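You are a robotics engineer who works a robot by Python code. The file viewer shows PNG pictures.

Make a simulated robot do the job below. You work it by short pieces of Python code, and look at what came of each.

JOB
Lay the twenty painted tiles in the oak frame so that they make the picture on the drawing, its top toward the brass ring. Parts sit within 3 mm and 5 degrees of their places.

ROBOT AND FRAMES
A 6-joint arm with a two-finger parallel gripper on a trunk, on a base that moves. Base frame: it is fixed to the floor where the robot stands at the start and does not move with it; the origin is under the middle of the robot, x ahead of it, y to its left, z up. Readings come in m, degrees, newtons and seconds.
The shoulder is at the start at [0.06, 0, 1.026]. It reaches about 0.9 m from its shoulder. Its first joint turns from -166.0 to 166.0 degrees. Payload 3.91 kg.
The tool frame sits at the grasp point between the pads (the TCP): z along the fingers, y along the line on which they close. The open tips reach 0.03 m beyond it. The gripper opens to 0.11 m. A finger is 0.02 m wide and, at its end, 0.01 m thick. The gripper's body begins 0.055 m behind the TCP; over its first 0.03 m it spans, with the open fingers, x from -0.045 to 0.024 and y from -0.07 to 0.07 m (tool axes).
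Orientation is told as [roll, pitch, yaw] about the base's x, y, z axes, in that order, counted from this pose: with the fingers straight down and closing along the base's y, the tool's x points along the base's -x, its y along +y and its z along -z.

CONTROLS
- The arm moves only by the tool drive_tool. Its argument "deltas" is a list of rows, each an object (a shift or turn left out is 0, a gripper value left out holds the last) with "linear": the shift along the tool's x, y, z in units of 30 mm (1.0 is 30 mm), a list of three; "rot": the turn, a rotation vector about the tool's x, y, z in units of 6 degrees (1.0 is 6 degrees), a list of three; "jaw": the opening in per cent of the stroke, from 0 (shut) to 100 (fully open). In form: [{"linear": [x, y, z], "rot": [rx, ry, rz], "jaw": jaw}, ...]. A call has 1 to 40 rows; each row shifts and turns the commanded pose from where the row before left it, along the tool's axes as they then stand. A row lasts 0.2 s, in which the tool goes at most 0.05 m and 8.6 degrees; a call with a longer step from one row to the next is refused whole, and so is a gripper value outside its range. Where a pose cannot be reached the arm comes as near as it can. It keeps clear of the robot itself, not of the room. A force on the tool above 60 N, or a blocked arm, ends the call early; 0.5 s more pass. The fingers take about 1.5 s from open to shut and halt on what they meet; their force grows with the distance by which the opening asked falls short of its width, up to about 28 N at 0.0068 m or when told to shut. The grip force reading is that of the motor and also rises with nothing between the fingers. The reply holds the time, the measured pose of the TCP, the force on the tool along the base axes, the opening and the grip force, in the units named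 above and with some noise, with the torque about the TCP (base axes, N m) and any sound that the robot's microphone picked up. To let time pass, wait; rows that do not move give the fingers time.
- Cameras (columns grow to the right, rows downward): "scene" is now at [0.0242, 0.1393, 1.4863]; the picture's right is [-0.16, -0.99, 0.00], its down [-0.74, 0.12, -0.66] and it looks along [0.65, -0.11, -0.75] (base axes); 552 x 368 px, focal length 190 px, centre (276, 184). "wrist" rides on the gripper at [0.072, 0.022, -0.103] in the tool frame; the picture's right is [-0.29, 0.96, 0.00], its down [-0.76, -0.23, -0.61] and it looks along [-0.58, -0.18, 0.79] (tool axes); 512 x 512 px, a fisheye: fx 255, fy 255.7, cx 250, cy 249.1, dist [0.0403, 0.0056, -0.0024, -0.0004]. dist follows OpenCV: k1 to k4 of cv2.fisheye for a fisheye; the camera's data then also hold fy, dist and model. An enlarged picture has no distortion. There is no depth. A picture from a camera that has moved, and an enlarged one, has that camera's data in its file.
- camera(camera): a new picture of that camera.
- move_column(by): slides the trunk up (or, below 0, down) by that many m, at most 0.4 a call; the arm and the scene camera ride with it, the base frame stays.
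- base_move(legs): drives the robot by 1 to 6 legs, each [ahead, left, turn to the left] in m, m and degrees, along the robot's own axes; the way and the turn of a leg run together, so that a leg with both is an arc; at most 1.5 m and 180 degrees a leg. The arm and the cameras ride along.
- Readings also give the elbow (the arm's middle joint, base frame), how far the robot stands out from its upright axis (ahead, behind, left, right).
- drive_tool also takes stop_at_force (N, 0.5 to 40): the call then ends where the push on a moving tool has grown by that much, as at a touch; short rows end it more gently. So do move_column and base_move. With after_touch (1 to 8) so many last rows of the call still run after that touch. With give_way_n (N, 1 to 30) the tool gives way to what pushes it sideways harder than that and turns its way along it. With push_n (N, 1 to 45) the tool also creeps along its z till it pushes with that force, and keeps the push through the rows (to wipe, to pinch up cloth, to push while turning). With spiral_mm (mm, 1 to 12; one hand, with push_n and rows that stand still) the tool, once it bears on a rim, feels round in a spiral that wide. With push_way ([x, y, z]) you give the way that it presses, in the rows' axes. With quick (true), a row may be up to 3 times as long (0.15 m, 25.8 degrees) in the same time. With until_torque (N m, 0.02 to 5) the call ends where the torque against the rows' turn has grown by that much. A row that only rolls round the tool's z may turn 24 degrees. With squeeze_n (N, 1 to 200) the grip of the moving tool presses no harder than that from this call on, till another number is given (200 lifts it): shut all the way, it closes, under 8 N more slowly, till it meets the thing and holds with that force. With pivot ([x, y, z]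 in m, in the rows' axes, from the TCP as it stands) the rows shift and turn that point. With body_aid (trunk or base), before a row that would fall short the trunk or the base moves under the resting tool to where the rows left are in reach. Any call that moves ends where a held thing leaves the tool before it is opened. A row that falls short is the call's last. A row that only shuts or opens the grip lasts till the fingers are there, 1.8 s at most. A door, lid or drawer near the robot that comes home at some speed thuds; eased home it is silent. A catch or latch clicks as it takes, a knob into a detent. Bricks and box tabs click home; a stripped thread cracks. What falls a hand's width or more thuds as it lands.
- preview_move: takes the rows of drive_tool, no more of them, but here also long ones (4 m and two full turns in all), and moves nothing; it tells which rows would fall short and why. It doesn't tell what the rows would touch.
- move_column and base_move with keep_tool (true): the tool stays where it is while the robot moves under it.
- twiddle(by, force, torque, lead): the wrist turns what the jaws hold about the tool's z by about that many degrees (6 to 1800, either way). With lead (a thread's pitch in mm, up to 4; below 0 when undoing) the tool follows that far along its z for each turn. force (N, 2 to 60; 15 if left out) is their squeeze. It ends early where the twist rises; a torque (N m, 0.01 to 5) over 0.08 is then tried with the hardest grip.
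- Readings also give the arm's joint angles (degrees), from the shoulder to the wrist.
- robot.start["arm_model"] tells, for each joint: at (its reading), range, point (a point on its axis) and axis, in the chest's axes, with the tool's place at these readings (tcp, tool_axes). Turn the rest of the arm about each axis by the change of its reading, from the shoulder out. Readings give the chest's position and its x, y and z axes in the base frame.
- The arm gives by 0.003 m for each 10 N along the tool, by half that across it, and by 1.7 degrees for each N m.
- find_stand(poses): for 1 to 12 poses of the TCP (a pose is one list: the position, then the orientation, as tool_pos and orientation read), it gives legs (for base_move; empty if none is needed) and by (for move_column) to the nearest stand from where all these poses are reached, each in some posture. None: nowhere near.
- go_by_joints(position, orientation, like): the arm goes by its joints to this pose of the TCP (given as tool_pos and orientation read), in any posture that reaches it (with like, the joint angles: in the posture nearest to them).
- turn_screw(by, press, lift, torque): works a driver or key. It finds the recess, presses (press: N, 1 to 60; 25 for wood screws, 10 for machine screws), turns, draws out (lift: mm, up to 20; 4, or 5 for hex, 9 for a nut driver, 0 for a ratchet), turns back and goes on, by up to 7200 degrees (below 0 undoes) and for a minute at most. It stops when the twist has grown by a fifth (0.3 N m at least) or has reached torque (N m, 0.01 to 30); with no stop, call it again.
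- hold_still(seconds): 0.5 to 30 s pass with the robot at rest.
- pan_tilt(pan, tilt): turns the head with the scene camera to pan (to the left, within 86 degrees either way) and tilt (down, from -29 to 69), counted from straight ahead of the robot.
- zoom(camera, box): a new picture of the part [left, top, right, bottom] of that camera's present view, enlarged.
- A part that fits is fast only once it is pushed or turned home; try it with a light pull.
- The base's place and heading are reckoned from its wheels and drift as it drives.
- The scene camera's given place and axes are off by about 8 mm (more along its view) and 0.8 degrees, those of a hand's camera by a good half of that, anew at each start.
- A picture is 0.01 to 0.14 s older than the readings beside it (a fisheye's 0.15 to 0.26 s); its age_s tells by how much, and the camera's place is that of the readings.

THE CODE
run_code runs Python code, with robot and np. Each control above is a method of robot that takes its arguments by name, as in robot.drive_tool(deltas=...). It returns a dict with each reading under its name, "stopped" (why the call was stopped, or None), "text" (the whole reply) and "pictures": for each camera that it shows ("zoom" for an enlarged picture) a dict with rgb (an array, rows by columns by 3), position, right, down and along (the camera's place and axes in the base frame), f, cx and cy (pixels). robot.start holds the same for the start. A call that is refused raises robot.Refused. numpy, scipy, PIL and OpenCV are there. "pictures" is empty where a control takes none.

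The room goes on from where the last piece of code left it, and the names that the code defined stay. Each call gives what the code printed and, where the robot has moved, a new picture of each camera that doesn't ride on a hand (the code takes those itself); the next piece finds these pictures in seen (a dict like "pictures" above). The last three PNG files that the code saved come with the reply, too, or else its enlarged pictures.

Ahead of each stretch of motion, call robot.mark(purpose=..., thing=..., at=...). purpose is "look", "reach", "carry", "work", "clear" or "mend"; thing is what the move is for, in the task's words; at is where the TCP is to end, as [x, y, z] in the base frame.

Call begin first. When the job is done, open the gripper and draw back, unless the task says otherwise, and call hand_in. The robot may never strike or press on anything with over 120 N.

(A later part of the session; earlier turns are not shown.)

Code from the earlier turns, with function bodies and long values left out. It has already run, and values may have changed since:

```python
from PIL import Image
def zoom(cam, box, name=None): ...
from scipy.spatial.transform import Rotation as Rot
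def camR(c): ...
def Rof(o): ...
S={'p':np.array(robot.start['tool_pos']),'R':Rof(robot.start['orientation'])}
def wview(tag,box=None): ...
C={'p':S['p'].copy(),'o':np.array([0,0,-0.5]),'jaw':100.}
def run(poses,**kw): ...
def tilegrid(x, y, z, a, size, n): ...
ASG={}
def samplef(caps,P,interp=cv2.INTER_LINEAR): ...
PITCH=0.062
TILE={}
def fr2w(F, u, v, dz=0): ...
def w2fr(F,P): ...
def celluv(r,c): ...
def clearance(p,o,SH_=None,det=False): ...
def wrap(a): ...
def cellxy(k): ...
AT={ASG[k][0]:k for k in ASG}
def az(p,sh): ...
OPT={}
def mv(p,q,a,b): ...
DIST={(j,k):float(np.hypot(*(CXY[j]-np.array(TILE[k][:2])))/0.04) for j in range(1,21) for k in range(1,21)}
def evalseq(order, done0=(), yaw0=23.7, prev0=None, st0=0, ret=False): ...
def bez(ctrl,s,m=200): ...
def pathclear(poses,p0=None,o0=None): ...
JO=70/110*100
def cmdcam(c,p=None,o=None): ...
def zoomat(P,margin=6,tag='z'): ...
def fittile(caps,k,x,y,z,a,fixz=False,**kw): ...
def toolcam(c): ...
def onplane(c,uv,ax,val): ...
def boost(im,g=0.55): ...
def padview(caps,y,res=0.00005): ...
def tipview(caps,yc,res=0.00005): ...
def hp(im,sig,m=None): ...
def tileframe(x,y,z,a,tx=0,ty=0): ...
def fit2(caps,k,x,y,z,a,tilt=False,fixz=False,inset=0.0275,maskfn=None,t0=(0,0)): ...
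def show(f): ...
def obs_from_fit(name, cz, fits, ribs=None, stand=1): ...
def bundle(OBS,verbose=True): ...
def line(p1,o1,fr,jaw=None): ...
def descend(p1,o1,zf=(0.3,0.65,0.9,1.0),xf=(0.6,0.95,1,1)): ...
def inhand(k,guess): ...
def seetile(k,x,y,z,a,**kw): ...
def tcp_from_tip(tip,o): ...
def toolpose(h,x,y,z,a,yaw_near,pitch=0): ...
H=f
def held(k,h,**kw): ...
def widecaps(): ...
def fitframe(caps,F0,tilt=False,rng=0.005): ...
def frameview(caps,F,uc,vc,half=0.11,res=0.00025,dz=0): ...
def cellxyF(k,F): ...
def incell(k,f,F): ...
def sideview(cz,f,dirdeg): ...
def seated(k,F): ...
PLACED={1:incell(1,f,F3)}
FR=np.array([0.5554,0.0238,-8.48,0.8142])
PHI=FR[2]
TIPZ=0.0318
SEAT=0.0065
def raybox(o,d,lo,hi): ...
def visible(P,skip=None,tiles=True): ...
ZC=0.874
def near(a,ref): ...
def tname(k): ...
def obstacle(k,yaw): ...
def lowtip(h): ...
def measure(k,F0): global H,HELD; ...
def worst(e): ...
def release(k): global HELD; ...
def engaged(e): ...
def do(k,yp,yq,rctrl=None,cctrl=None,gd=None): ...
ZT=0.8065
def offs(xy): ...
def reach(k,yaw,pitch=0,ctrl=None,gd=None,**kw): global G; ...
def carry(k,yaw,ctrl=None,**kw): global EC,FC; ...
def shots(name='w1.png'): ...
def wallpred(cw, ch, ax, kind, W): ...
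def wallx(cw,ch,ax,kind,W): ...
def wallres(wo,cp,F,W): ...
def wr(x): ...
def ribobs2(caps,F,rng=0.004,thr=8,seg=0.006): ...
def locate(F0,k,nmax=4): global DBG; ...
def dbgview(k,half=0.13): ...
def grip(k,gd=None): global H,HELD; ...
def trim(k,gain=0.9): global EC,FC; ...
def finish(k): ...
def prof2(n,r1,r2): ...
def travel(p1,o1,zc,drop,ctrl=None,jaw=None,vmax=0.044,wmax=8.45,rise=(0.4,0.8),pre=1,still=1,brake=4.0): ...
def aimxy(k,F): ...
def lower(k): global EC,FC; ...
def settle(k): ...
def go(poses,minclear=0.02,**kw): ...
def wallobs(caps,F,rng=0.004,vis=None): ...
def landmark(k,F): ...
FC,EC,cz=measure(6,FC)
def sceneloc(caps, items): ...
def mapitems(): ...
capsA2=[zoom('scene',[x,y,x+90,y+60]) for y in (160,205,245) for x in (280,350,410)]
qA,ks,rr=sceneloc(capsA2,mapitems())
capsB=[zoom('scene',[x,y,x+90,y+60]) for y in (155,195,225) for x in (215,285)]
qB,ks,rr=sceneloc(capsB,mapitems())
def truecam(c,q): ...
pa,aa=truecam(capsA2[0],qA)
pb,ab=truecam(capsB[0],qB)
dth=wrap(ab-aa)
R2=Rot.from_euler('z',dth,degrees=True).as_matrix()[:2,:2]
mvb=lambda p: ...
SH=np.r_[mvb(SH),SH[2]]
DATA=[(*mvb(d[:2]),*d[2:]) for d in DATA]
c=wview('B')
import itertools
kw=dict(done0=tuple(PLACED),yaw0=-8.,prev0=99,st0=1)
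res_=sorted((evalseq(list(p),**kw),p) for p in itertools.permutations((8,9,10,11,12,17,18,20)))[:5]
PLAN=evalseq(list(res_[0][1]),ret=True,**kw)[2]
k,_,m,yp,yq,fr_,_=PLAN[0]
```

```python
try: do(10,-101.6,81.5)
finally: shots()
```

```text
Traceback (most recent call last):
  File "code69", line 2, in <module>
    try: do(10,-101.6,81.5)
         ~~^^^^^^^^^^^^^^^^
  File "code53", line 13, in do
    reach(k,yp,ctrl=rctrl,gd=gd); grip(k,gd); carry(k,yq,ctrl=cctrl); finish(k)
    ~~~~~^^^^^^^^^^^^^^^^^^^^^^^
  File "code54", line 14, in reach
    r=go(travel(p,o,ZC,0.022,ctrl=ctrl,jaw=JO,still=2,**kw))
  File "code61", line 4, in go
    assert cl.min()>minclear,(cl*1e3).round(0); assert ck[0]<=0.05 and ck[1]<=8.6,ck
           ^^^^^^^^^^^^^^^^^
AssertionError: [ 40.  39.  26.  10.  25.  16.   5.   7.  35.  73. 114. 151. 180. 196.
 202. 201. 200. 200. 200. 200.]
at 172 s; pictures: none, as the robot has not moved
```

```python
_travel=travel
def travel(p1,o1,zc,drop,ctrl=None,want=0.035,**kw):
    if ctrl is not None: return _travel(p1,o1,zc,drop,ctrl=ctrl,**kw)
    p0=C['p'][:2];q=np.array(p1[:2]); best=None
    ends=min(clearance(C['p']+[0,0,0.02],C['o']),clearance(np.array(p1)+[0,0,0.02],o1))
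    cands=[None]+[[(p0+(q-p0)*t+[-b,0])] for b in (0.04,0.08,0.12,0.17) for t in (0.5,0.3,0.7)]
    for cdt in cands:
        ps=_travel(p1,o1,zc,drop,ctrl=cdt,**kw); cl=pathclear(ps).min()
        if best is None or cl>best[0]+0.001: best=(cl,ps,cdt)
        if cl>min(want,ends-0.003): break
    print('  path clearance %.0f mm'%(best[0]*1e3),best[2])
    return best[1]
try: do(10,-101.6,81.5)
finally: shots()
```

```text
path clearance 37 mm [array([ 0.62530097, -0.0581907 ])]
reach 10 x 0.8239 y -0.3563 z 0.8052 a 168.92 tilt -0.04 0.14 cc 0.992 | tool xy [ 2.21 -1.28] depth 5.4 turn 0.47 F [-0.01, 0.07, -0.26] r-c [-0.7 -0.8  2.7]
grip 10 w 0.0577 gf 7.1 F [-0.5, 0.3, -0.4] tool [ 0.58 -0.45 26.82] da -89.69 tilt -0.14 -0.07 cc 0.988
  path clearance 60 mm None
  cell 10 u v z a [ 1.61 -0.75 13.61 -0.8 ] tilt 0.15 0.10 F [0.13, -0.01, -0.61] | dF [-0.8 -0.3  0.8 -0.1] sd [0.06 0.07] z0.07 ribs 16/12 0.04 wall 12 0.15 lm {1: [0.1, -0.0, -0.1, 0.1], 5: [0.4, -0.3, -0.1, -0.1], 2: [-0.1, 0.1, -1.7, -0.2], 3: [0.1, -0.0, 0.0, -0.0]}
  cell 10 u v z a [0.42 0.2  7.04 0.07] tilt 0.11 0.10 F [-0.2, 0.25, -0.72] | dF [-0.2  0.3 -0.1 -0. ] sd [0.06 0.07] z0.07 ribs 16/10 0.03 wall 12 0.13 lm {1: [0.0, 0.1, -0.1, 0.1], 5: [0.4, -0.2, -0.2, -0.1], 2: [0.0, 0.1, -0.2, -0.1], 3: [0.1, -0.1, 0.1, -0.1]}
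  lower: asked rad,tan / left rad,tan,z [-1.47, -0.2, 0.23, 0.41, 0.04]
laid 10 u v z a [0.6  0.54 6.74 0.04] tilt -0.01 -0.13 cc 0.991 OK t 186.5
at 187 s; pictures: scene, w1.png
```

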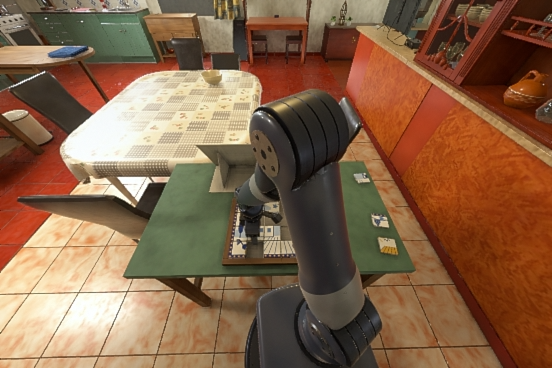

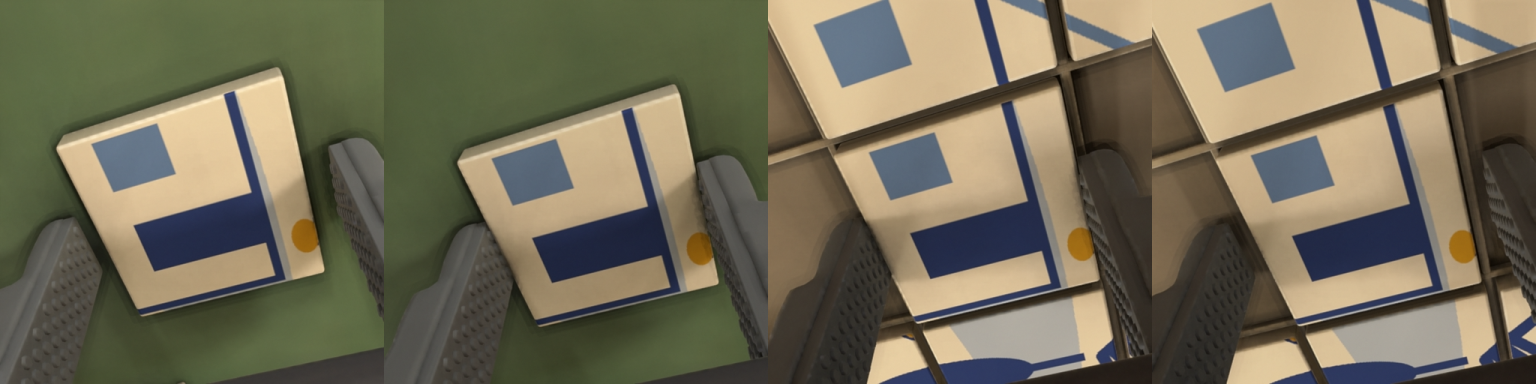

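```python
o8=np.array([0,-15,102.9]); of=offs(TILE[8][:2])
p8=np.array([TILE[8][0]+of[0],TILE[8][1]+of[1],ZT+of[2]-0.0068+0.0013])-TIPZ*Rof(o8)[:,2]
for ctrl in (None,[(0.60,-0.12)],[(0.62,-0.18)]):
    ps=_travel(p8,o8,ZC,0.022,ctrl=ctrl,jaw=JO,still=2);print(ctrl,(pathclear(ps)*1e3).round(0))
print(clearance(p8,o8,det=True),clearance(p8+[0,0,0.022],o8,det=True))
```

```text
None [161. 154. 130.  99.  70.  44.  31.  16.   8.  15.  20.  24.  26.  28.
  29.  29.  29.]
[(0.6, -0.12)] [161. 158. 144. 123. 103.  89.  69.  45.  35.  28.  24.  25.  26.  28.
  29.  29.  29.]
[(0.62, -0.18)] [161. 158. 145. 128. 112. 102.  91.  73.  59.  45.  32.  25.  25.  26.
  28.  29.  29.  29.]
{'fing': np.float64(0.04239664177825998), 'body': np.float64(0.02927806775271247), 'cam': np.float64(0.1556211917795409), 'wrist': np.float64(0.0655108178839917), 'fore': np.float64(0.07906442043765999)} {'fing': np.float64(0.037574305822399574), 'body': np.float64(0.024972728380318547), 'cam': np.float64(0.1531317094233242), 'wrist': np.float64(0.061324896297148934), 'fore': np.float64(0.0808181047877879)}
at 187 s; pictures: none, as the robot has not moved
```

```python
try: reach(8,102.9,pitch=-15,ctrl=[(0.62,-0.18)],gd=0.0068)
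finally: shots()
print(lowtip(G))
zoom('scene',[255,140,345,200],'z1.png');
```

```text
reach 8 x 0.7625 y -0.1139 z 0.8061 a -76.91 tilt 0.03 0.03 cc 0.984 | tool xy [-3.3   0.04] depth 6.2 turn 0.17 F [0.0, 0.04, -0.22] r-c [ 0.8 -1.1  1.9]
0.008750656449483911
at 191 s; pictures: scene, w1.png, z1.png
```

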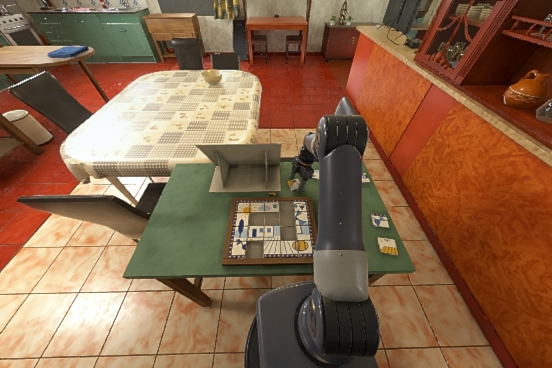

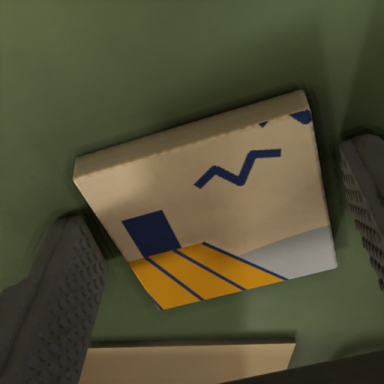

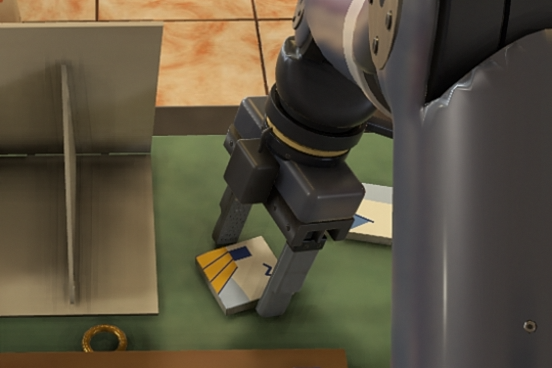

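```python
try:
    grip(8); carry(8,171.5,ctrl=[(0.66,-0.15)]); finish(8)
finally: shots()
```

```text
grip 8 w 0.0577 gf 7.0 F [-0.3, -1.2, 0.1] tool [-1.74 -0.59 26.5 ] da 179.97 tilt 0.02 0.22 cc 0.978
  cell 8 u v z a [ 0.52  1.94 14.44 -0.42] tilt -0.21 0.14 F [-0.12, -0.26, -0.33] | dF [-0.3  1.7  0.5 -0.9] sd [0.09 0.06] z0.08 ribs 7/17 0.13 wall 5 0.37 lm {3: [-0.1, -0.1, 0.1, 0.1], 12: [-0.0, -0.2, 0.1, -0.0], 1: [0.4, 0.2, -0.5, 0.2], 15: [0.0, -0.1, -0.2, 0.0]}
  cell 8 u v z a [ 0.71 -0.87  8.47  0.01] tilt -0.03 -0.15 F [-1.36, -0.27, 1.89] | dF [-0.6 -1.  -0.   0.4] sd [0.09 0.07] z0.08 ribs 6/12 0.13 wall 5 0.37 lm {3: [-0.1, -0.2, 0.1, 0.0], 12: [0.1, -0.2, 0.1, -0.0], 1: [0.4, 0.1, -0.2, 0.2], 15: [-0.0, -0.1, -0.2, -0.0]}
  lower: asked rad,tan / left rad,tan,z [0.53, -1.79, 0.99, -0.54, -0.36]
laid 8 u v z a [ 0.62 -0.74  6.51  0.22] tilt -0.22 0.13 cc 0.989 OK t 197.6
at 198 s; pictures: scene, w1.png
```

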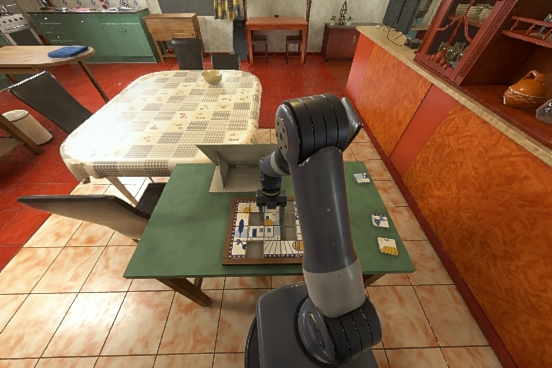

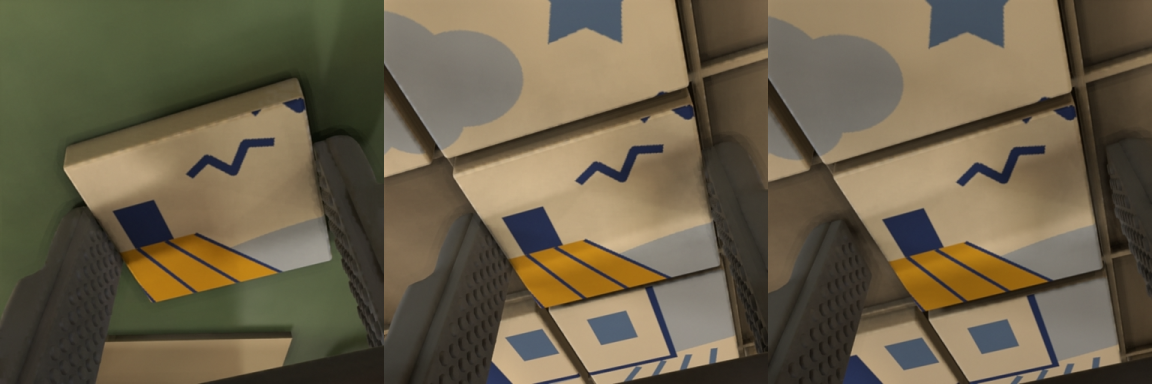

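```python
def settle(k):
    for i in range(5):
        fm=np.array(S['r']['mean force'])
        onwall=np.hypot(*fm[:2])>1.3 and fm[2]<0.5 and EC[2]<10.5 and max(abs(EC[:2]))<0.75
        tol=0.6 if EC[2]<10.5 else 0.5
        if engaged(EC) or onwall or (worst(EC)<tol and EC[2]<15): break
        assert fm[2]<5.0 and i<4,'touching something'
        trim(k,0.72)
    release(k)
try: do(11,88.0,81.5,gd=0.0058)
finally: shots()
```

```text
path clearance 76 mm None
reach 11 x 0.7537 y -0.4470 z 0.8080 a -2.14 tilt -0.39 -0.14 cc 0.987 | tool xy [ 0.44 -0.92] depth 8.5 turn -0.11 F [-0.02, -0.17, -0.5] r-c [-2.7 -1.  -0.5]
corrected [ 0.6 -0.3  1.7]
grip 11 w 0.0577 gf 7.2 F [-0.1, -0.9, -0.5] tool [ 0.07 -0.5  25.9 ] da -89.99 tilt -0.38 -0.11 cc 0.984
  path clearance 143 mm None
  cell 11 u v z a [ 0.46  0.09 15.11 -0.46] tilt -0.65 -0.14 F [0.09, 0.07, -0.41] | dF [-0.8  0.3  0.3 -0.1] sd [0.08 0.1 ] z0.09 ribs 4/4 0.10 wall 17 0.17 lm {4: [0.1, -0.2, -0.0, 0.0], 16: [0.4, -0.3, -0.1, 0.0], 7: [0.1, 0.0, -0.6, 0.1], 19: [0.2, -0.2, -0.1, 0.1]}
  cell 11 u v z a [ 0.61  0.88 12.14 -0.54] tilt -0.67 -0.13 F [0.17, 0.01, -0.24] | dF [-0.8  1.2  0.5  1. ] sd [0.07 0.11] z0.09 ribs 4/1 0.11 wall 16 0.20 lm {4: [0.0, -0.1, -0.0, -0.0], 16: [0.3, -0.3, -0.1, -0.0], 7: [0.1, 0.1, -0.8, 0.0], 19: [0.1, -0.1, -0.1, 0.1]}
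  lower: asked rad,tan / left rad,tan,z [-0.24, -0.09, 0.37, 1.0, -0.99]
  cell 11 u v z a [ 0.12 -0.13 12.39  0.31] tilt -0.73 -0.10 F [0.29, -0.06, -0.49] | dF [ 0.4 -0.6 -0.3 -0.3] sd [0.07 0.1 ] z0.09 ribs 4/1 0.06 wall 17 0.17 lm {4: [0.0, -0.1, -0.0, -0.0], 16: [0.3, -0.4, -0.2, 0.0], 7: [0.0, 0.0, -0.6, 0.1], 19: [0.1, -0.1, -0.1, 0.1]}
  trim asked [-0.44 -0.63] got [-0.49 -1.  ]
laid 11 u v z a [ 0.19 -0.27  6.26 -0.23] tilt -0.73 -0.22 cc 0.989 OK t 211.4
at 211 s; pictures: scene, w1.png
```

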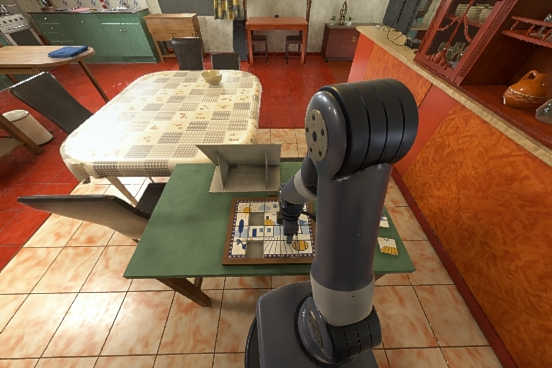

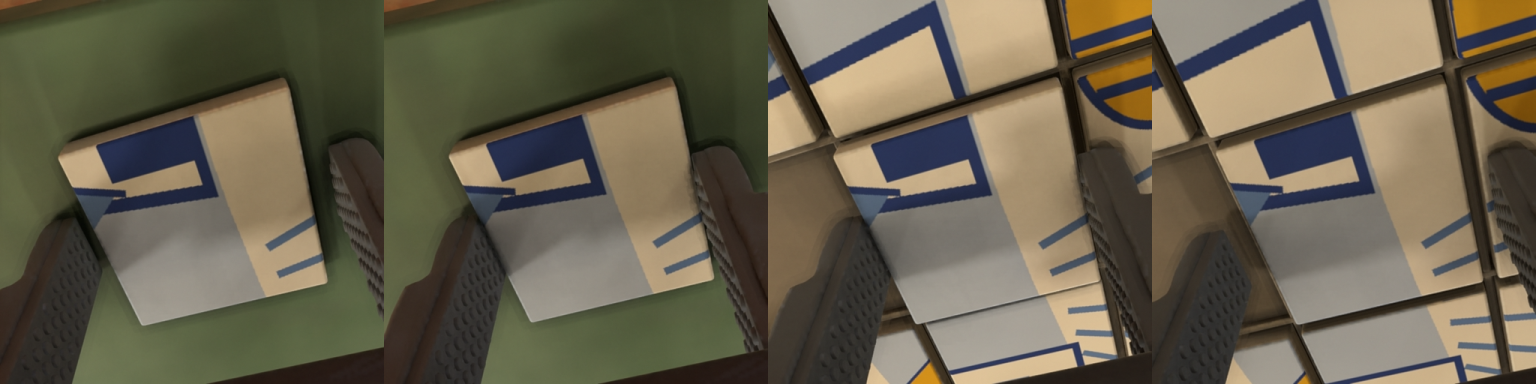

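```python
try:
    do(18,91.7,-8.5,gd=0.0058); do(17,70.3,81.5,gd=0.0058)
finally: shots()
```

```text
path clearance 171 mm None
reach 18 x 0.4212 y -0.1887 z 0.8048 a 92.01 tilt 0.04 0.00 cc 0.978 | tool xy [-0.31 -0.1 ] depth 5.2 turn 0.34 F [0.16, -0.25, -0.06] r-c [-0.3  3.2  2.2]
grip 18 w 0.0578 gf 7.8 F [-0.2, 0.4, 0.6] tool [ 0.41 -0.43 26.23] da -0.02 tilt 0.16 0.03 cc 0.975
  path clearance 244 mm None
  cell 18 u v z a [ 2.16 -0.75 16.37 -0.16] tilt 0.04 -0.04 F [-0.08, 0.09, -0.89] | dF [-2.  -0.2  0.1 -1.8] sd [0.13 0.13] z0.14 ribs 0/0 0.00 wall 6 0.58 lm {6: [0.0, 0.0, -0.1, 0.1], 5: [0.5, 0.1, -0.0, 0.4], 10: [-0.2, -0.6, 0.0, 0.4], 7: [-0.1, 0.1, -0.2, 0.5]}
  cell 18 u v z a [-0.77 -1.22 12.02 -0.4 ] tilt 0.03 -0.05 F [-0.09, -0.01, -0.06] | dF [ 1.4 -0.5  0.4  0.7] sd [0.24 0.15] z0.16 ribs 0/0 0.00 wall 1 0.47 lm {6: [0.2, 0.1, -0.3, -0.2], 5: [0.2, 0.1, -0.1, 0.1], 10: [-0.3, -0.3, 0.2, 0.2], 7: [-0.7, 0.1, -0.2, 0.3]}
  lower: asked rad,tan / left rad,tan,z [-1.75, -0.9, 0.24, -1.43, -0.69]
  cell 18 u v z a [-0.52 -0.55 12.04 -0.02] tilt 0.04 -0.01 F [0.0, 1.24, 1.25] | dF [ 0.3 -0.2  0.  -0. ] sd [0.22 0.28] z0.23 ribs 0/0 0.00 wall 1 1.03 lm {6: [0.2, 0.3, -0.3, -0.1], 5: [0.1, 0.1, 0.0, 0.1], 10: [-0.4, -0.5, 0.3, 0.2], 7: [-1.0, -0.0, 0.3, 0.1]}
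  trim asked [0.56 0.88] got [0.25 0.67]
  cell 18 u v z a [-0.52  0.99 12.46  0.03] tilt 0.04 -0.01 F [0.03, 0.1, -0.65] | dF [ 0.5  1.  -0.   0.1] sd [0.26 0.27] z0.20 ribs 0/0 0.00 wall 1 1.21 lm {6: [0.3, 0.2, 0.1, -0.1], 5: [0.1, 0.2, 0.0, 0.1], 10: [-0.3, -0.5, 0.4, 0.1], 7: [-1.1, -0.1, -0.1, 0.1]}
  trim asked [0.38 0.39] got [-0.    1.54]
  cell 18 u v z a [ 9.400e-01  2.000e-02  1.188e+01 -1.000e-02] tilt 0.05 -0.02 F [-1.13, 0.12, 0.8] | dF [-1.1 -0.1  0.   0.6] sd [0.32 0.15] z0.15 ribs 0/0 0.00 wall 0 0.00 lm {6: [1.3, -0.0, -0.5, -0.2], 5: [0.3, 0.2, -0.0, -0.0], 10: [-0.2, -0.2, 0.2, 0.1], 7: [-1.0, 0.0, 0.1, -0.0]}
  trim asked [ 0.38 -0.71] got [ 1.46 -0.98]
  cell 18 u v z a [ 1.370e+00  2.400e-01  1.228e+01 -1.000e-02] tilt 0.02 -0.05 F [0.01, 0.13, -0.78] | dF [-1.   0.4  0.   0. ] sd [0.3  0.14] z0.14 ribs 0/0 0.00 wall 1 0.42 lm {6: [1.5, 0.0, -0.3, -0.1], 5: [0.4, 0.4, -0.2, 0.0], 10: [-0.1, -0.1, 0.1, 0.1], 7: [-0.9, 0.0, -0.1, 0.0]}
  trim asked [-0.68 -0.01] got [0.43 0.22]
Traceback (most recent call last):
  File "code75", line 3, in <module>
    do(18,91.7,-8.5,gd=0.0058); do(17,70.3,81.5,gd=0.0058)
    ~~^^^^^^^^^^^^^^^^^^^^^^^^
  File "code53", line 13, in do
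    reach(k,yp,ctrl=rctrl,gd=gd); grip(k,gd); carry(k,yq,ctrl=cctrl); finish(k)
                                                                      ~~~~~~^^^
  File "code59", line 18, in finish
    def finish(k): lower(k); settle(k)
                             ~~~~~~^^^
  File "code74", line 8, in settle
    assert fm[2]<5.0 and i<4,'touching something'
           ^^^^^^^^^^^^^^^^^
AssertionError: touching something
at 225 s; pictures: scene, w1.png
```

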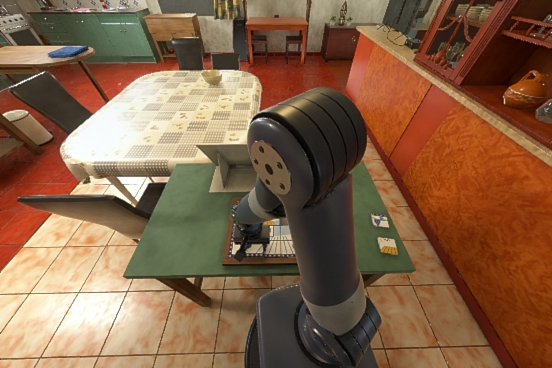

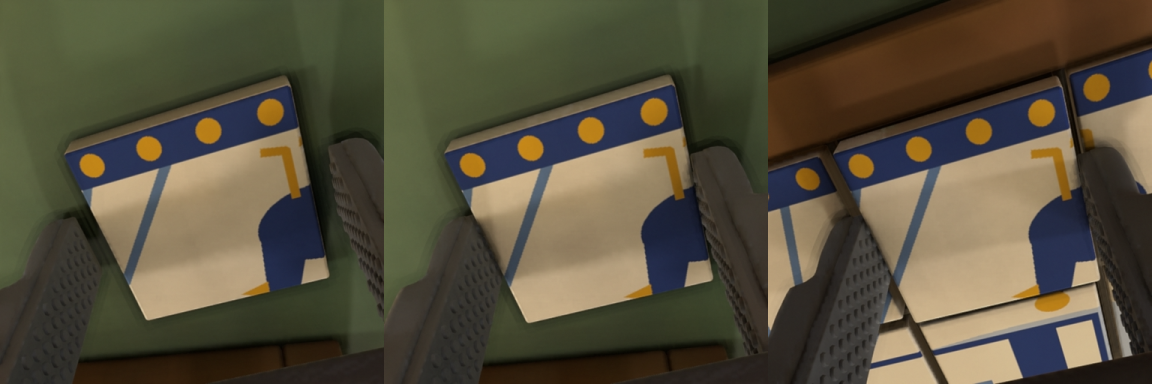

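```python
caps=[cmdcam(wview('pz',b)) for b in ([150,130,250,230],[210,110,310,210],[270,100,370,200],[170,190,270,290],[250,170,350,270],[90,150,190,250])]
uc,vc=celluv(*ASG[18][0]); half=0.07;res=0.000125
t=np.arange(-half,half,res); V,U=np.meshgrid(vc+t,uc-t)
im=boost(samplef(caps,fr2w(FC,U,V,0.0028)),0.7).copy()
for du in (-0.0298,): im[int((half-du)/res),::5]=(0,255,255)
im[int((half+0.0298+0.02)/res),::5]=(0,255,255)
Image.fromarray(im).save('dbg.png')
print(w2fr(FC,caps[0]['position'])-[uc,vc],caps[0]['position'][2]-FC[3],PLACED)
```

```text
[[-0.06752805 -0.02093328]] 0.13745237936175791 {1: array([0.05887232, 0.08436542, 6.57309754, 0.0568761 ]), 4: array([-0.07443548, -0.51329127,  6.71846758,  0.37459037]), 16: array([-0.07271581,  0.14315289,  6.34922485, -0.17843913]), 14: array([-0.73514478,  0.46361092,  6.4       ,  0.14842584]), 3: array([-0.20721255, -0.56402296,  6.63865716, -0.05735286]), 19: array([ 0.45458043,  0.21064713,  6.46583016, -0.08481072]), 13: array([-0.40503845, -0.23954574,  6.61510986, -0.15035359]), 2: array([-0.03112221,  0.5547916 ,  6.51436602, -0.06102088]), 5: array([-0.1567051 ,  0.23825314,  6.53382944, -0.1782474 ]), 6: array([-0.93830237, -0.09272151,  6.44859954,  0.34586005]), 7: array([ 0.26518875, -0.26378796,  6.19746649, -0.03199404]), 15: array([ 0.39039336,  0.50697718,  6.47445414, -0.05831134]), 12: array([-0.08504682, -0.02446259,  6.41256467, -0.5569417 ]), 10: array([0.60446256, 0.53862507, 6.7431775 , 0.03695739]), 8: array([ 0.6185533 , -0.74470373,  6.5130356 ,  0.21728386]), 11: array([ 0.19255286, -0.27454785,  6.2630483 , -0.22794257])}
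at 225 s; pictures: dbg.png
```

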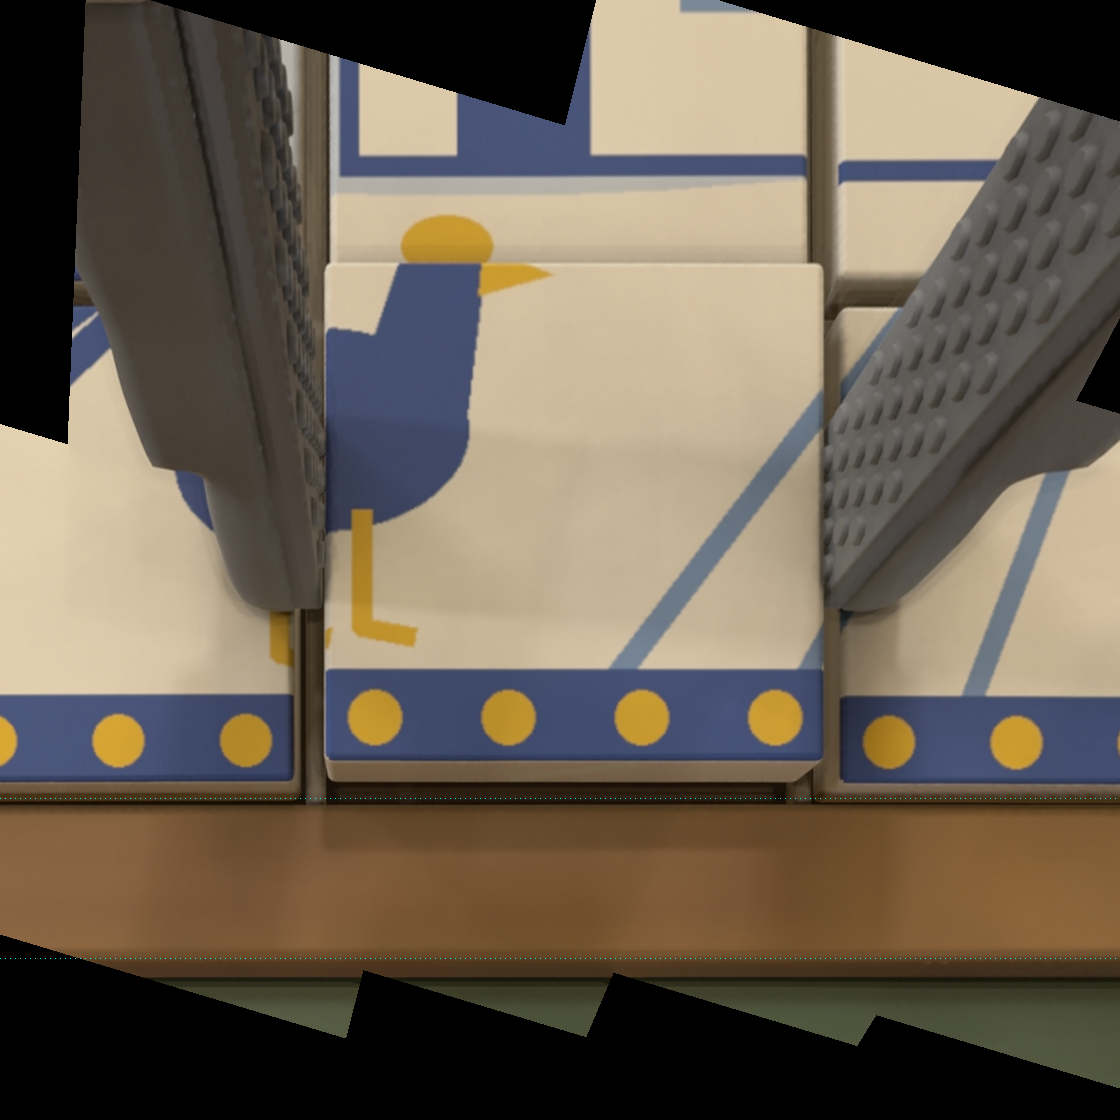

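```python
Ft=FC.copy(); Ft[:2]=fr2w(FC,0.0002,0.0004)[:2]
for j in (6,5,10,7):
    f=landmark(j,Ft); cp=np.array(caps[0]['position']); Pt=np.array([f['x'],f['y'],f['z']]); Pz=cp+(Pt-cp)*((Ft[3]+SEAT-cp[2])/(Pt[2]-cp[2]))
    e=incell(j,dict(x=Pz[0],y=Pz[1],z=f['z'],a=f['a']),Ft); print(j,PLACED[j].round(2),e.round(2),round(f['vis'],2))
    if j in (6,5): PLACED[j]=e
_loc=locate
def locate(F0,k,nmax=4): return _loc(F0,k,nmax=3 if k==18 else nmax)
FC,EC,cz=measure(18,Ft)
def trim2(k,gain=0.75,dz=0.0,n=4):
    global FC,EC
    cx,cy=aimxy(k,FC); p,o=toolpose(H,cx,cy,H['z'],FC[2],C['o'][2],C['o'][1])
    p=np.r_[C['p'][:2]+(p-C['p'])[:2]*gain,C['p'][2]+dz]; e0=EC.copy()
    r=run([((p+C['p'])/2+[0,0,dz/2],o,None)]+[(p,o,None)]*n)
    FC,EC,cz=measure(k,FC); print('  trim from',e0[:2].round(2),'got',(EC-e0)[:2].round(2),'worst',worst(EC))
trim2(18,0.7,0.0005)
```

```text
6 [-0.94 -0.09  6.45  0.35] [ 0.35 -0.46  6.15  0.21] 0.73
5 [-0.16  0.24  6.53 -0.18] [ 0.04  0.21  6.39 -0.12] 0.58
10 [0.6  0.54 6.74 0.04] [0.17 0.04 6.38 0.12] 0.44
7 [ 0.27 -0.26  6.2  -0.03] [-0.73 -0.63  6.49  0.02] 1.0
  cell 18 u v z a [ 1.19 -0.05 12.44 -0.06] tilt 0.06 -0.01 F [0.01, 0.13, -0.78] | dF [ 0.1  0.2  0.  -0.2] sd [0.2  0.21] z0.23 ribs 0/0 0.00 wall 1 1.05 lm {6: [0.1, 0.1, -0.3, -0.1], 5: [0.1, 0.2, 0.1, -0.1], 10: [-0.3, -0.3, 0.1, 0.0]}
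  cell 18 u v z a [-1.19 -0.33 13.18 -0.05] tilt 0.04 -0.04 F [-0.11, 0.15, -0.62] | dF [ 1.5 -0.4  0.1 -0.3] sd [0.2 0.2] z0.21 ribs 0/0 0.00 wall 1 0.91 lm {6: [0.1, 0.1, -0.2, -0.0], 5: [0.1, 0.2, 0.0, -0.1], 10: [-0.4, -0.3, 0.0, 0.0]}
  trim from [ 1.19 -0.05] got [-2.38 -0.28] worst 1.2146784863580353
at 226 s; pictures: scene, 1064_zoom.png, 1065_zoom.png, 1066_zoom.png
```

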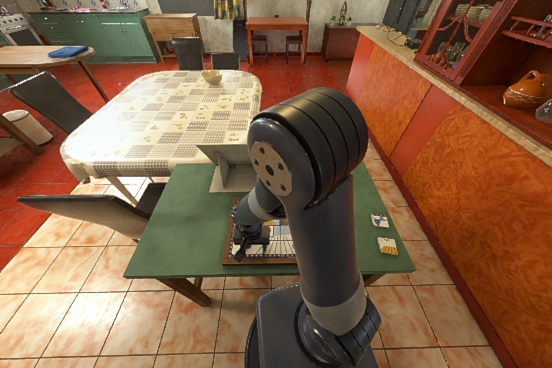

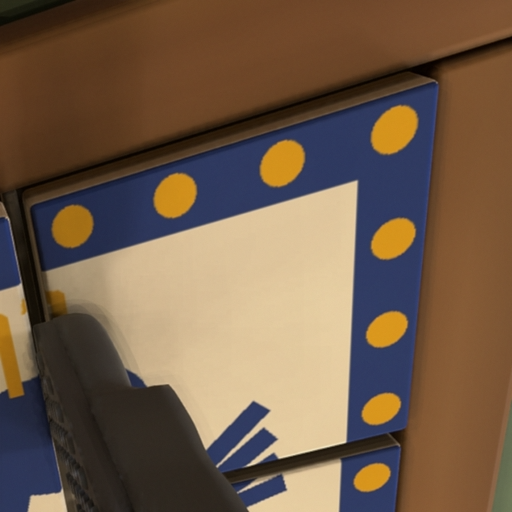

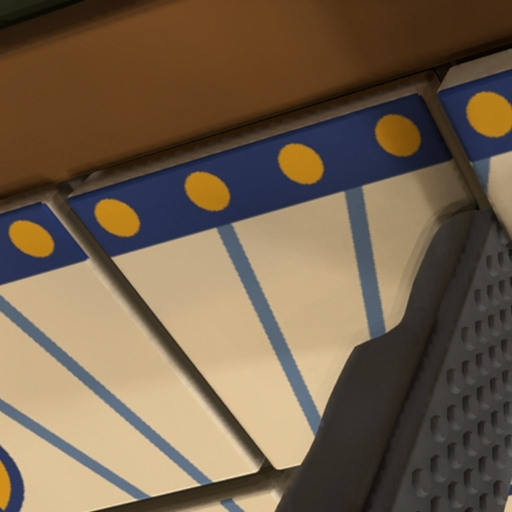

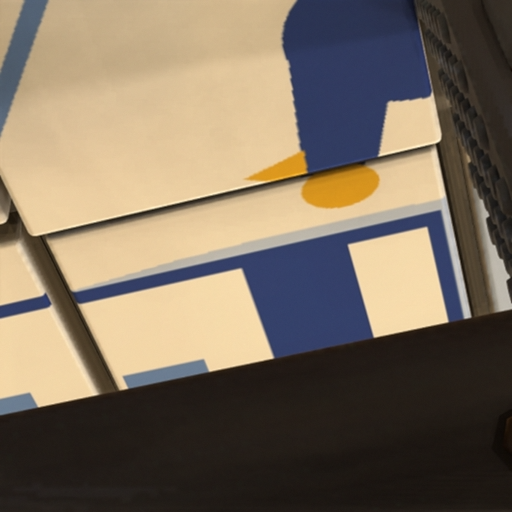

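```python
trim2(18,0.62,0.0,n=3)
print(S['j'],((S['p']-C['p'])*1e3).round(1))
if worst(EC)<0.5:
    try: release(18)
    finally: shots()
```

```text
cell 18 u v z a [-0.93  0.68 12.71 -0.04] tilt 0.05 -0.02 F [0.24, 0.18, -0.89] | dF [0.6 0.8 0.  0.5] sd [0.2 0.2] z0.22 ribs 0/0 0.00 wall 1 0.93 lm {6: [0.1, 0.1, -0.1, 0.0], 5: [0.0, 0.2, -0.1, -0.0], 10: [-0.2, -0.4, 0.2, 0.1]}
  trim from [-1.19 -0.33] got [0.26 1.  ] worst 0.9479210573793714
[-33.8, 28.6, 0.0, 119.3, -0.2, 32.0, 42.0] [2.8 3.9 0.6]
at 227 s; pictures: scene, 1077_zoom.png, 1078_zoom.png, 1079_zoom.png
```

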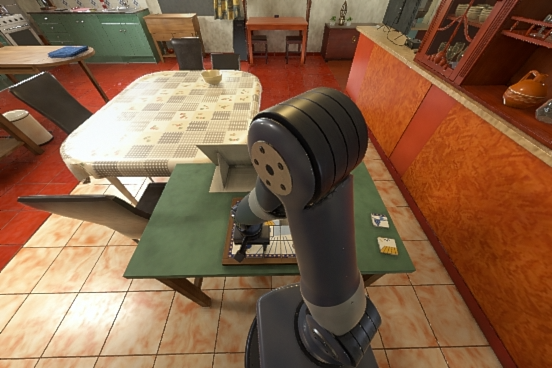

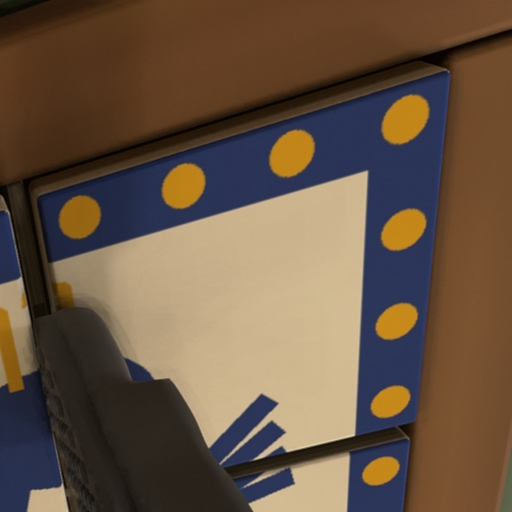

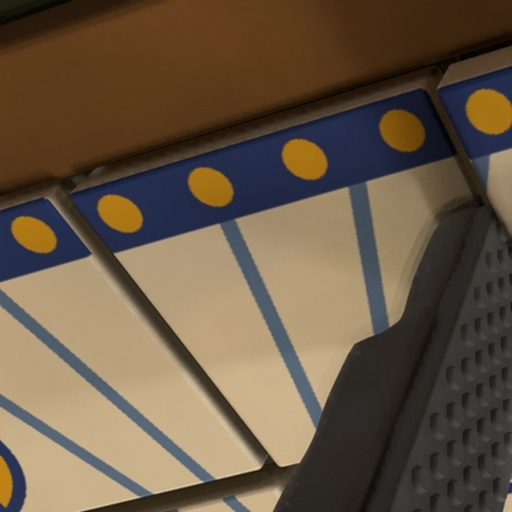

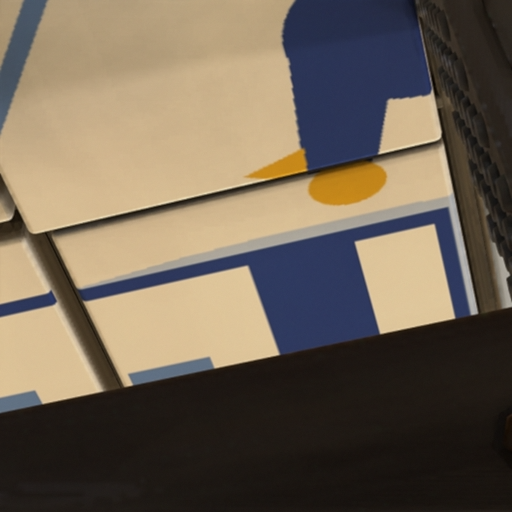

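```python
rad=cellxyF(18,FC)-SH[:2];rad/=np.linalg.norm(rad);tg=np.array([rad[1],-rad[0]])
p=C['p']+np.r_[0.00045*rad+0.0001*tg,0]
r=run([(p,C['o'],None)]*3);FC,EC,cz=measure(18,FC)
for i in range(2):
    if worst(EC)<0.5: break
    r=run([(p,C['o'],None)]*2);FC,EC,cz=measure(18,FC)
if worst(EC)<0.5:
    try: release(18)
    finally: shots()
```

```text
cell 18 u v z a [ 0.42 -0.25 12.13 -0.06] tilt 0.04 -0.03 F [0.03, -0.09, -0.82] | dF [-1.  -0.5  0.   0.6] sd [0.2  0.21] z0.22 ribs 0/0 0.00 wall 1 0.96 lm {6: [0.1, 0.1, -0.2, -0.0], 5: [0.0, 0.2, -0.0, -0.1], 10: [-0.3, -0.3, 0.2, 0.0]}
laid 18 u v z a [-1.37  0.32  6.47  0.04] tilt -0.10 -0.09 cc 0.981 NOT SEATED? t 228.2
Traceback (most recent call last):
  File "code79", line 9, in <module>
    try: release(18)
         ~~~~~~~^^^^
  File "code50", line 39, in release
    assert ok; PLACED[k]=e
           ^^
AssertionError
at 228 s; pictures: scene, w1.png
```

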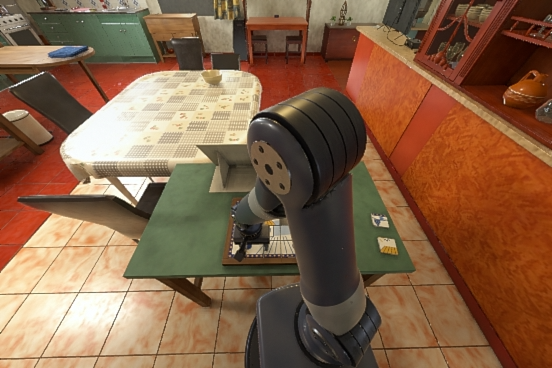

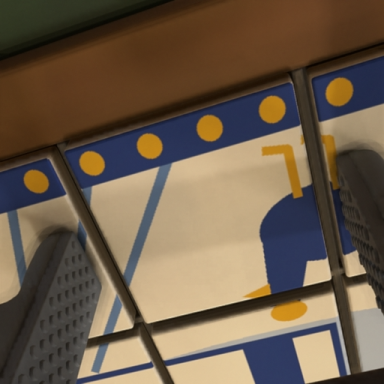

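```python
F=DBG[4]; print({j:show(f) for j,f in DBG[3].items()})
f,cz=seated(18,F); print(show(f),incell(18,f,F).round(2))
caps=[cmdcam(wview('pz',b)) for b in ([150,130,250,230],[210,110,310,210],[270,100,370,200],[170,190,270,290],[250,170,350,270],[90,150,190,250])]
t=np.arange(-half,half,res); V,U=np.meshgrid(vc+t,uc-t)
im=boost(samplef(caps,fr2w(F,U,V,0.0028)),0.7).copy(); im[int((half+0.03056)/res),::5]=(0,255,255)
Image.fromarray(im).save('dbg.png')
```

```text
{6: 'x 0.4804 y 0.1586 z 0.8208 a -7.63 tilt 0.00 0.00 cc 0.980', 5: 'x 0.4630 y 0.0350 z 0.8208 a -8.02 tilt 0.00 0.00 cc 0.967', 10: 'x 0.5330 y 0.0883 z 0.8211 a -7.76 tilt 0.00 0.00 cc 0.992'}
x 0.4714 y 0.0968 z 0.8208 a -7.85 tilt -0.11 -0.07 cc 0.981 [-1.38  0.35  6.36  0.03]
at 228 s; pictures: dbg.png
```

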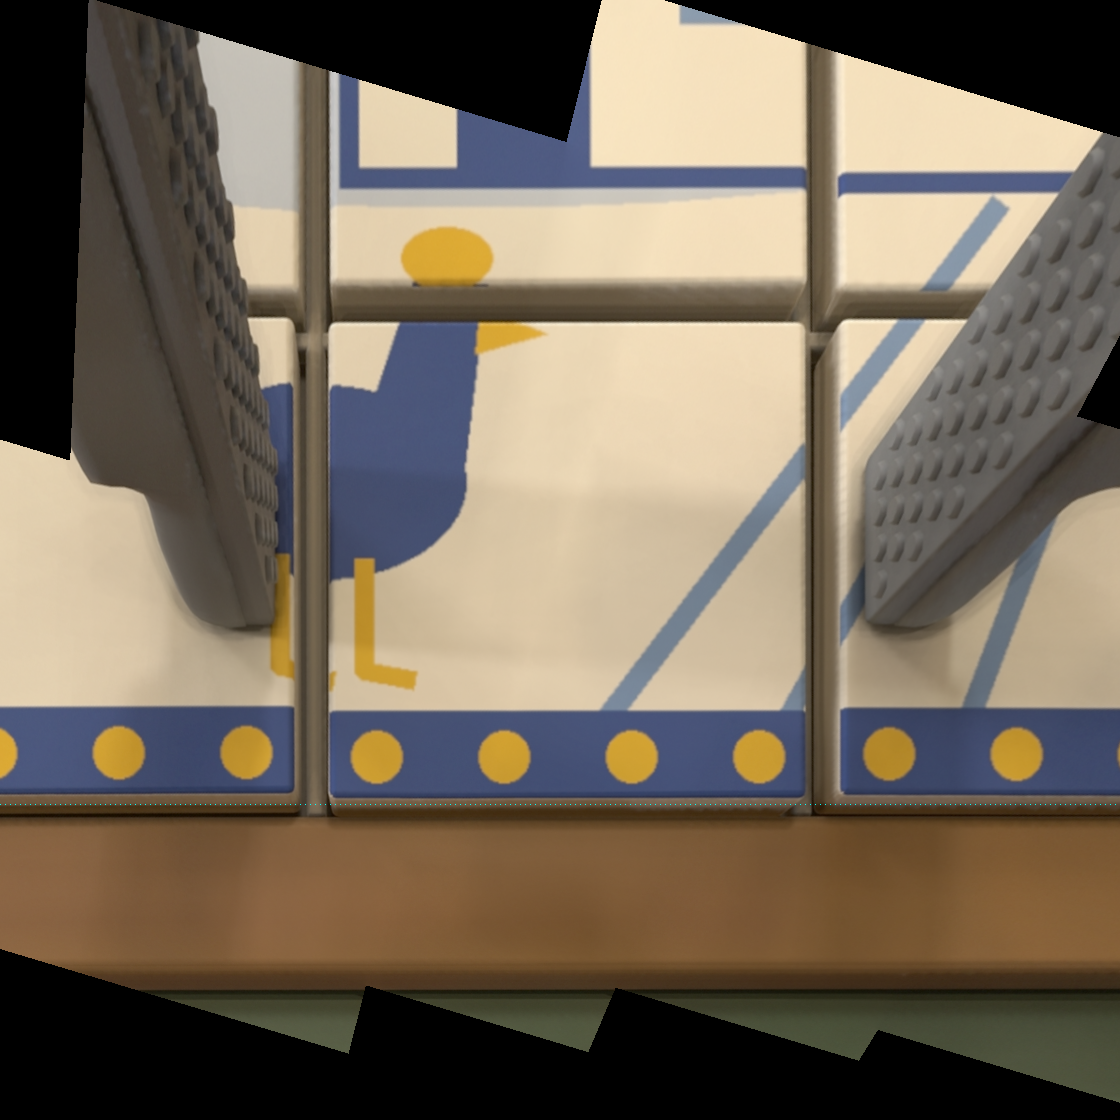

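```python
print({j:(incell(j,f,F).round(2).tolist(),PLACED[j].round(2).tolist()) for j,f in DBG[3].items()})
print([ (q[:3],w2fr(F,q[3]).round(4)) for q in DBG[2]],[(q[0],q[1],w2fr(F,q[2]).round(4)) for q in DBG[1]])
F_,info=locate(FC,18);print(info)
```

```text
{6: ([-0.87, -0.1, 6.38, 0.24], [0.35, -0.46, 6.15, 0.21]), 5: ([-1.17, 0.68, 6.39, -0.14], [0.04, 0.21, 6.39, -0.12]), 10: ([-1.18, 0.38, 6.64, 0.12], [0.6, 0.54, 6.74, 0.04])}
[((0, -1, 'top'), array([[-0.1223, -0.085 ]])), ((0, -1, 'top'), array([[-0.1223, -0.0727]])), ((0, -1, 'top'), array([[-0.1223, -0.0605]])), ((0, -1, 'top'), array([[-0.1229, -0.0482]])), ((0, -1, 'top'), array([[-0.1229, -0.036 ]])), ((1, -1, 'out'), array([[-0.1361, -0.1747]]))] [(1, -0.093, array([[-0.1179, -0.093 ]])), (1, -0.093, array([[-0.1059, -0.0891]])), (1, -0.093, array([[-0.0699, -0.0931]]))]
dF [ 0.8  0.5 -0.1  0.1] sd [0.19 0.11] z0.23 ribs 0/3 0.08 wall 6 0.59 lm {6: [-1.2, 0.4, -0.1, 0.0], 5: [-1.2, 0.4, -0.1, -0.0], 10: [-1.6, -0.1, 0.1, 0.1]}
at 228 s; pictures: 1120_zoom.png, 1121_zoom.png, 1122_zoom.png
```

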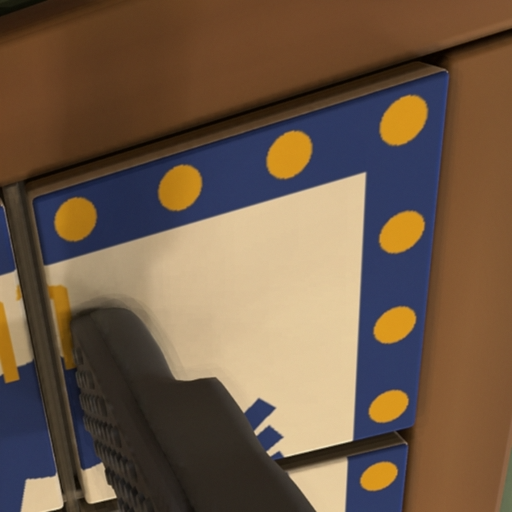

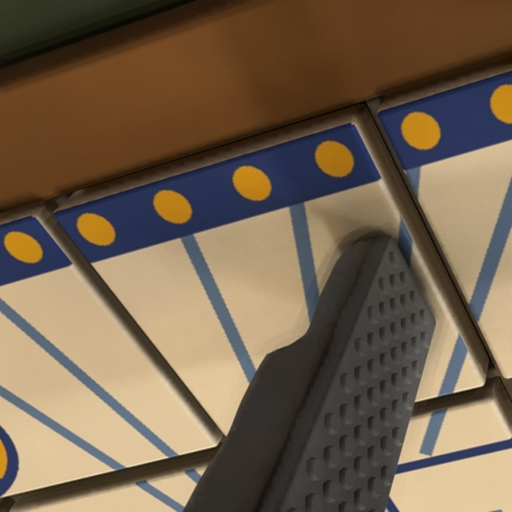

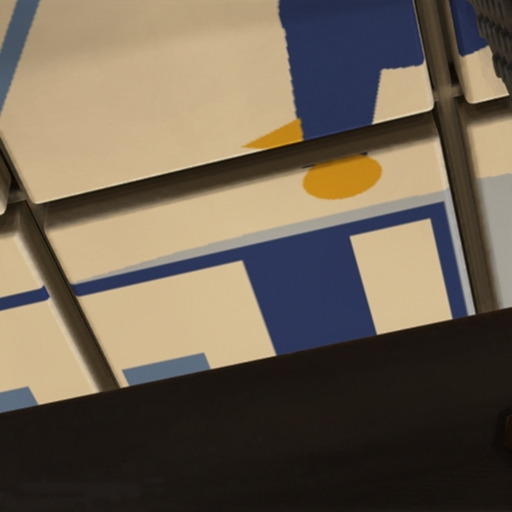

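```python
PLACED[18]=np.array([-0.15,0.0,6.4,0.03]); locate=_loc
_wallobs=wallobs
def wallobs(caps,F,rng=0.004,vis=None):
    out=[]
    for q in _wallobs(caps,F,rng,vis):
        if q[2]=='top':
            u,v=w2fr(F,q[3])[0]; rc=(int(np.clip(np.floor(2-u/PITCH),0,3)),int(np.clip(np.floor(v/PITCH+2.5),0,4)))
            if AT[rc] in PLACED or np.linalg.norm(cellxyF(AT[rc],F)-C['p'][:2])<0.02: continue
        out.append(q)
    return out
def settle(k):
    for i in range(4):
        fm=np.array(S['r']['mean force'])
        onwall=np.hypot(*fm[:2])>1.3 and fm[2]<0.5 and EC[2]<10.5 and max(abs(EC[:2]))<0.75
        tol=0.6 if EC[2]<10.5 else 0.55
        if engaged(EC) or onwall or (worst(EC)<tol and EC[2]<15): break
        assert fm[2]<5.0 and i<3,'not centred'
        trim2(k,0.7 if i==0 else 0.5,dz=(fm[2]+0.6)*0.0003+0.0003 if fm[2]>0.0 else 0,n=3)
    release(k)
try: do(17,70.3,81.5,gd=0.0058)
finally: shots()
```

```text
path clearance 242 mm None
reach 17 x 0.5205 y -0.4124 z 0.8074 a -19.12 tilt 0.17 -0.32 cc 0.997 | tool xy [-1.09 -0.34] depth 7.5 turn 0.54 F [-0.04, 0.01, -0.07] r-c [-3.1  0.7 -0.1]
corrected [0.4 0.6 1.1]
grip 17 w 0.0576 gf 7.9 F [-2.2, -0.5, 0.4] tool [ 0.5  -0.5  25.75] da -90.06 tilt 0.19 -0.43 cc 0.995
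  path clearance 68 mm None
  cell 17 u v z a [ 1.17  0.5  12.61 -0.69] tilt 0.15 -0.38 F [0.09, 0.21, -0.95] | dF [-2.  -0.3  0.7  1. ] sd [0.11 0.09] z0.13 ribs 0/1 0.02 wall 7 0.06 lm {15: [0.0, -0.1, -0.3, 0.1], 19: [0.1, -0.1, 0.0, 0.1], 3: [-0.0, 0.1, -0.3, -0.1], 4: [-0.2, -0.0, 0.4, 0.0]}
  cell 17 u v z a [-0.92  0.36  8.84  0.29] tilt 0.18 -0.36 F [-0.23, 0.22, -0.73] | dF [ 1.6  0.5 -0.3  0.5] sd [0.1 0.1] z0.12 ribs 0/0 0.00 wall 6 0.08 lm {15: [-0.0, -0.1, -0.3, 0.0], 19: [0.1, -0.0, -0.1, 0.1], 3: [-0.0, 0.0, -0.2, -0.1], 4: [-0.1, -0.0, 0.2, -0.0]}
  lower: asked rad,tan / left rad,tan,z [-0.81, -0.54, -0.97, 0.19, -0.48]
  cell 17 u v z a [-0.28  0.51  9.36 -0.23] tilt 0.17 -0.37 F [0.0, 0.53, -0.52] | dF [-0.3 -0.   0.2 -0.5] sd [0.08 0.09] z0.11 ribs 4/1 0.02 wall 6 0.07 lm {15: [-0.0, -0.1, -0.3, 0.0], 19: [0.1, -0.0, -0.1, 0.1], 3: [-0.0, -0.0, -0.2, -0.1], 4: [-0.1, 0.0, 0.2, 0.0]}
  trim from [-0.92  0.36] got [0.64 0.15] worst 0.6263255331589928
  cell 17 u v z a [-0.95 -0.18  9.67  0.24] tilt 0.18 -0.36 F [0.13, -0.16, -0.38] | dF [ 1.  -0.3 -0.2 -0.3] sd [0.08 0.09] z0.11 ribs 5/1 0.03 wall 6 0.13 lm {15: [-0.1, -0.0, -0.3, 0.0], 19: [0.1, -0.0, -0.2, 0.1], 3: [-0.0, -0.1, 0.1, -0.1], 4: [-0.0, -0.0, 0.1, -0.0]}
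  trim from [-0.28  0.51] got [-0.67 -0.69] worst 1.0682334122412465
  cell 17 u v z a [ 0.43 -0.18  9.42 -0.25] tilt 0.18 -0.36 F [0.01, -0.09, -0.44] | dF [-1.3 -0.4  0.3  0.2] sd [0.09 0.1 ] z0.12 ribs 0/1 0.07 wall 6 0.09 lm {15: [-0.1, -0.0, -0.3, 0.0], 19: [0.1, -0.0, -0.2, 0.1], 3: [-0.0, -0.1, 0.1, -0.1], 4: [0.0, 0.0, -0.0, -0.0]}
  trim from [-0.95 -0.18] got [1.37 0.  ] worst 0.5566902423508487
laid 17 u v z a [ 0.44 -0.01  6.26  0.03] tilt 0.47 -0.30 cc 0.995 OK t 242.4
at 242 s; pictures: scene, w1.png
```

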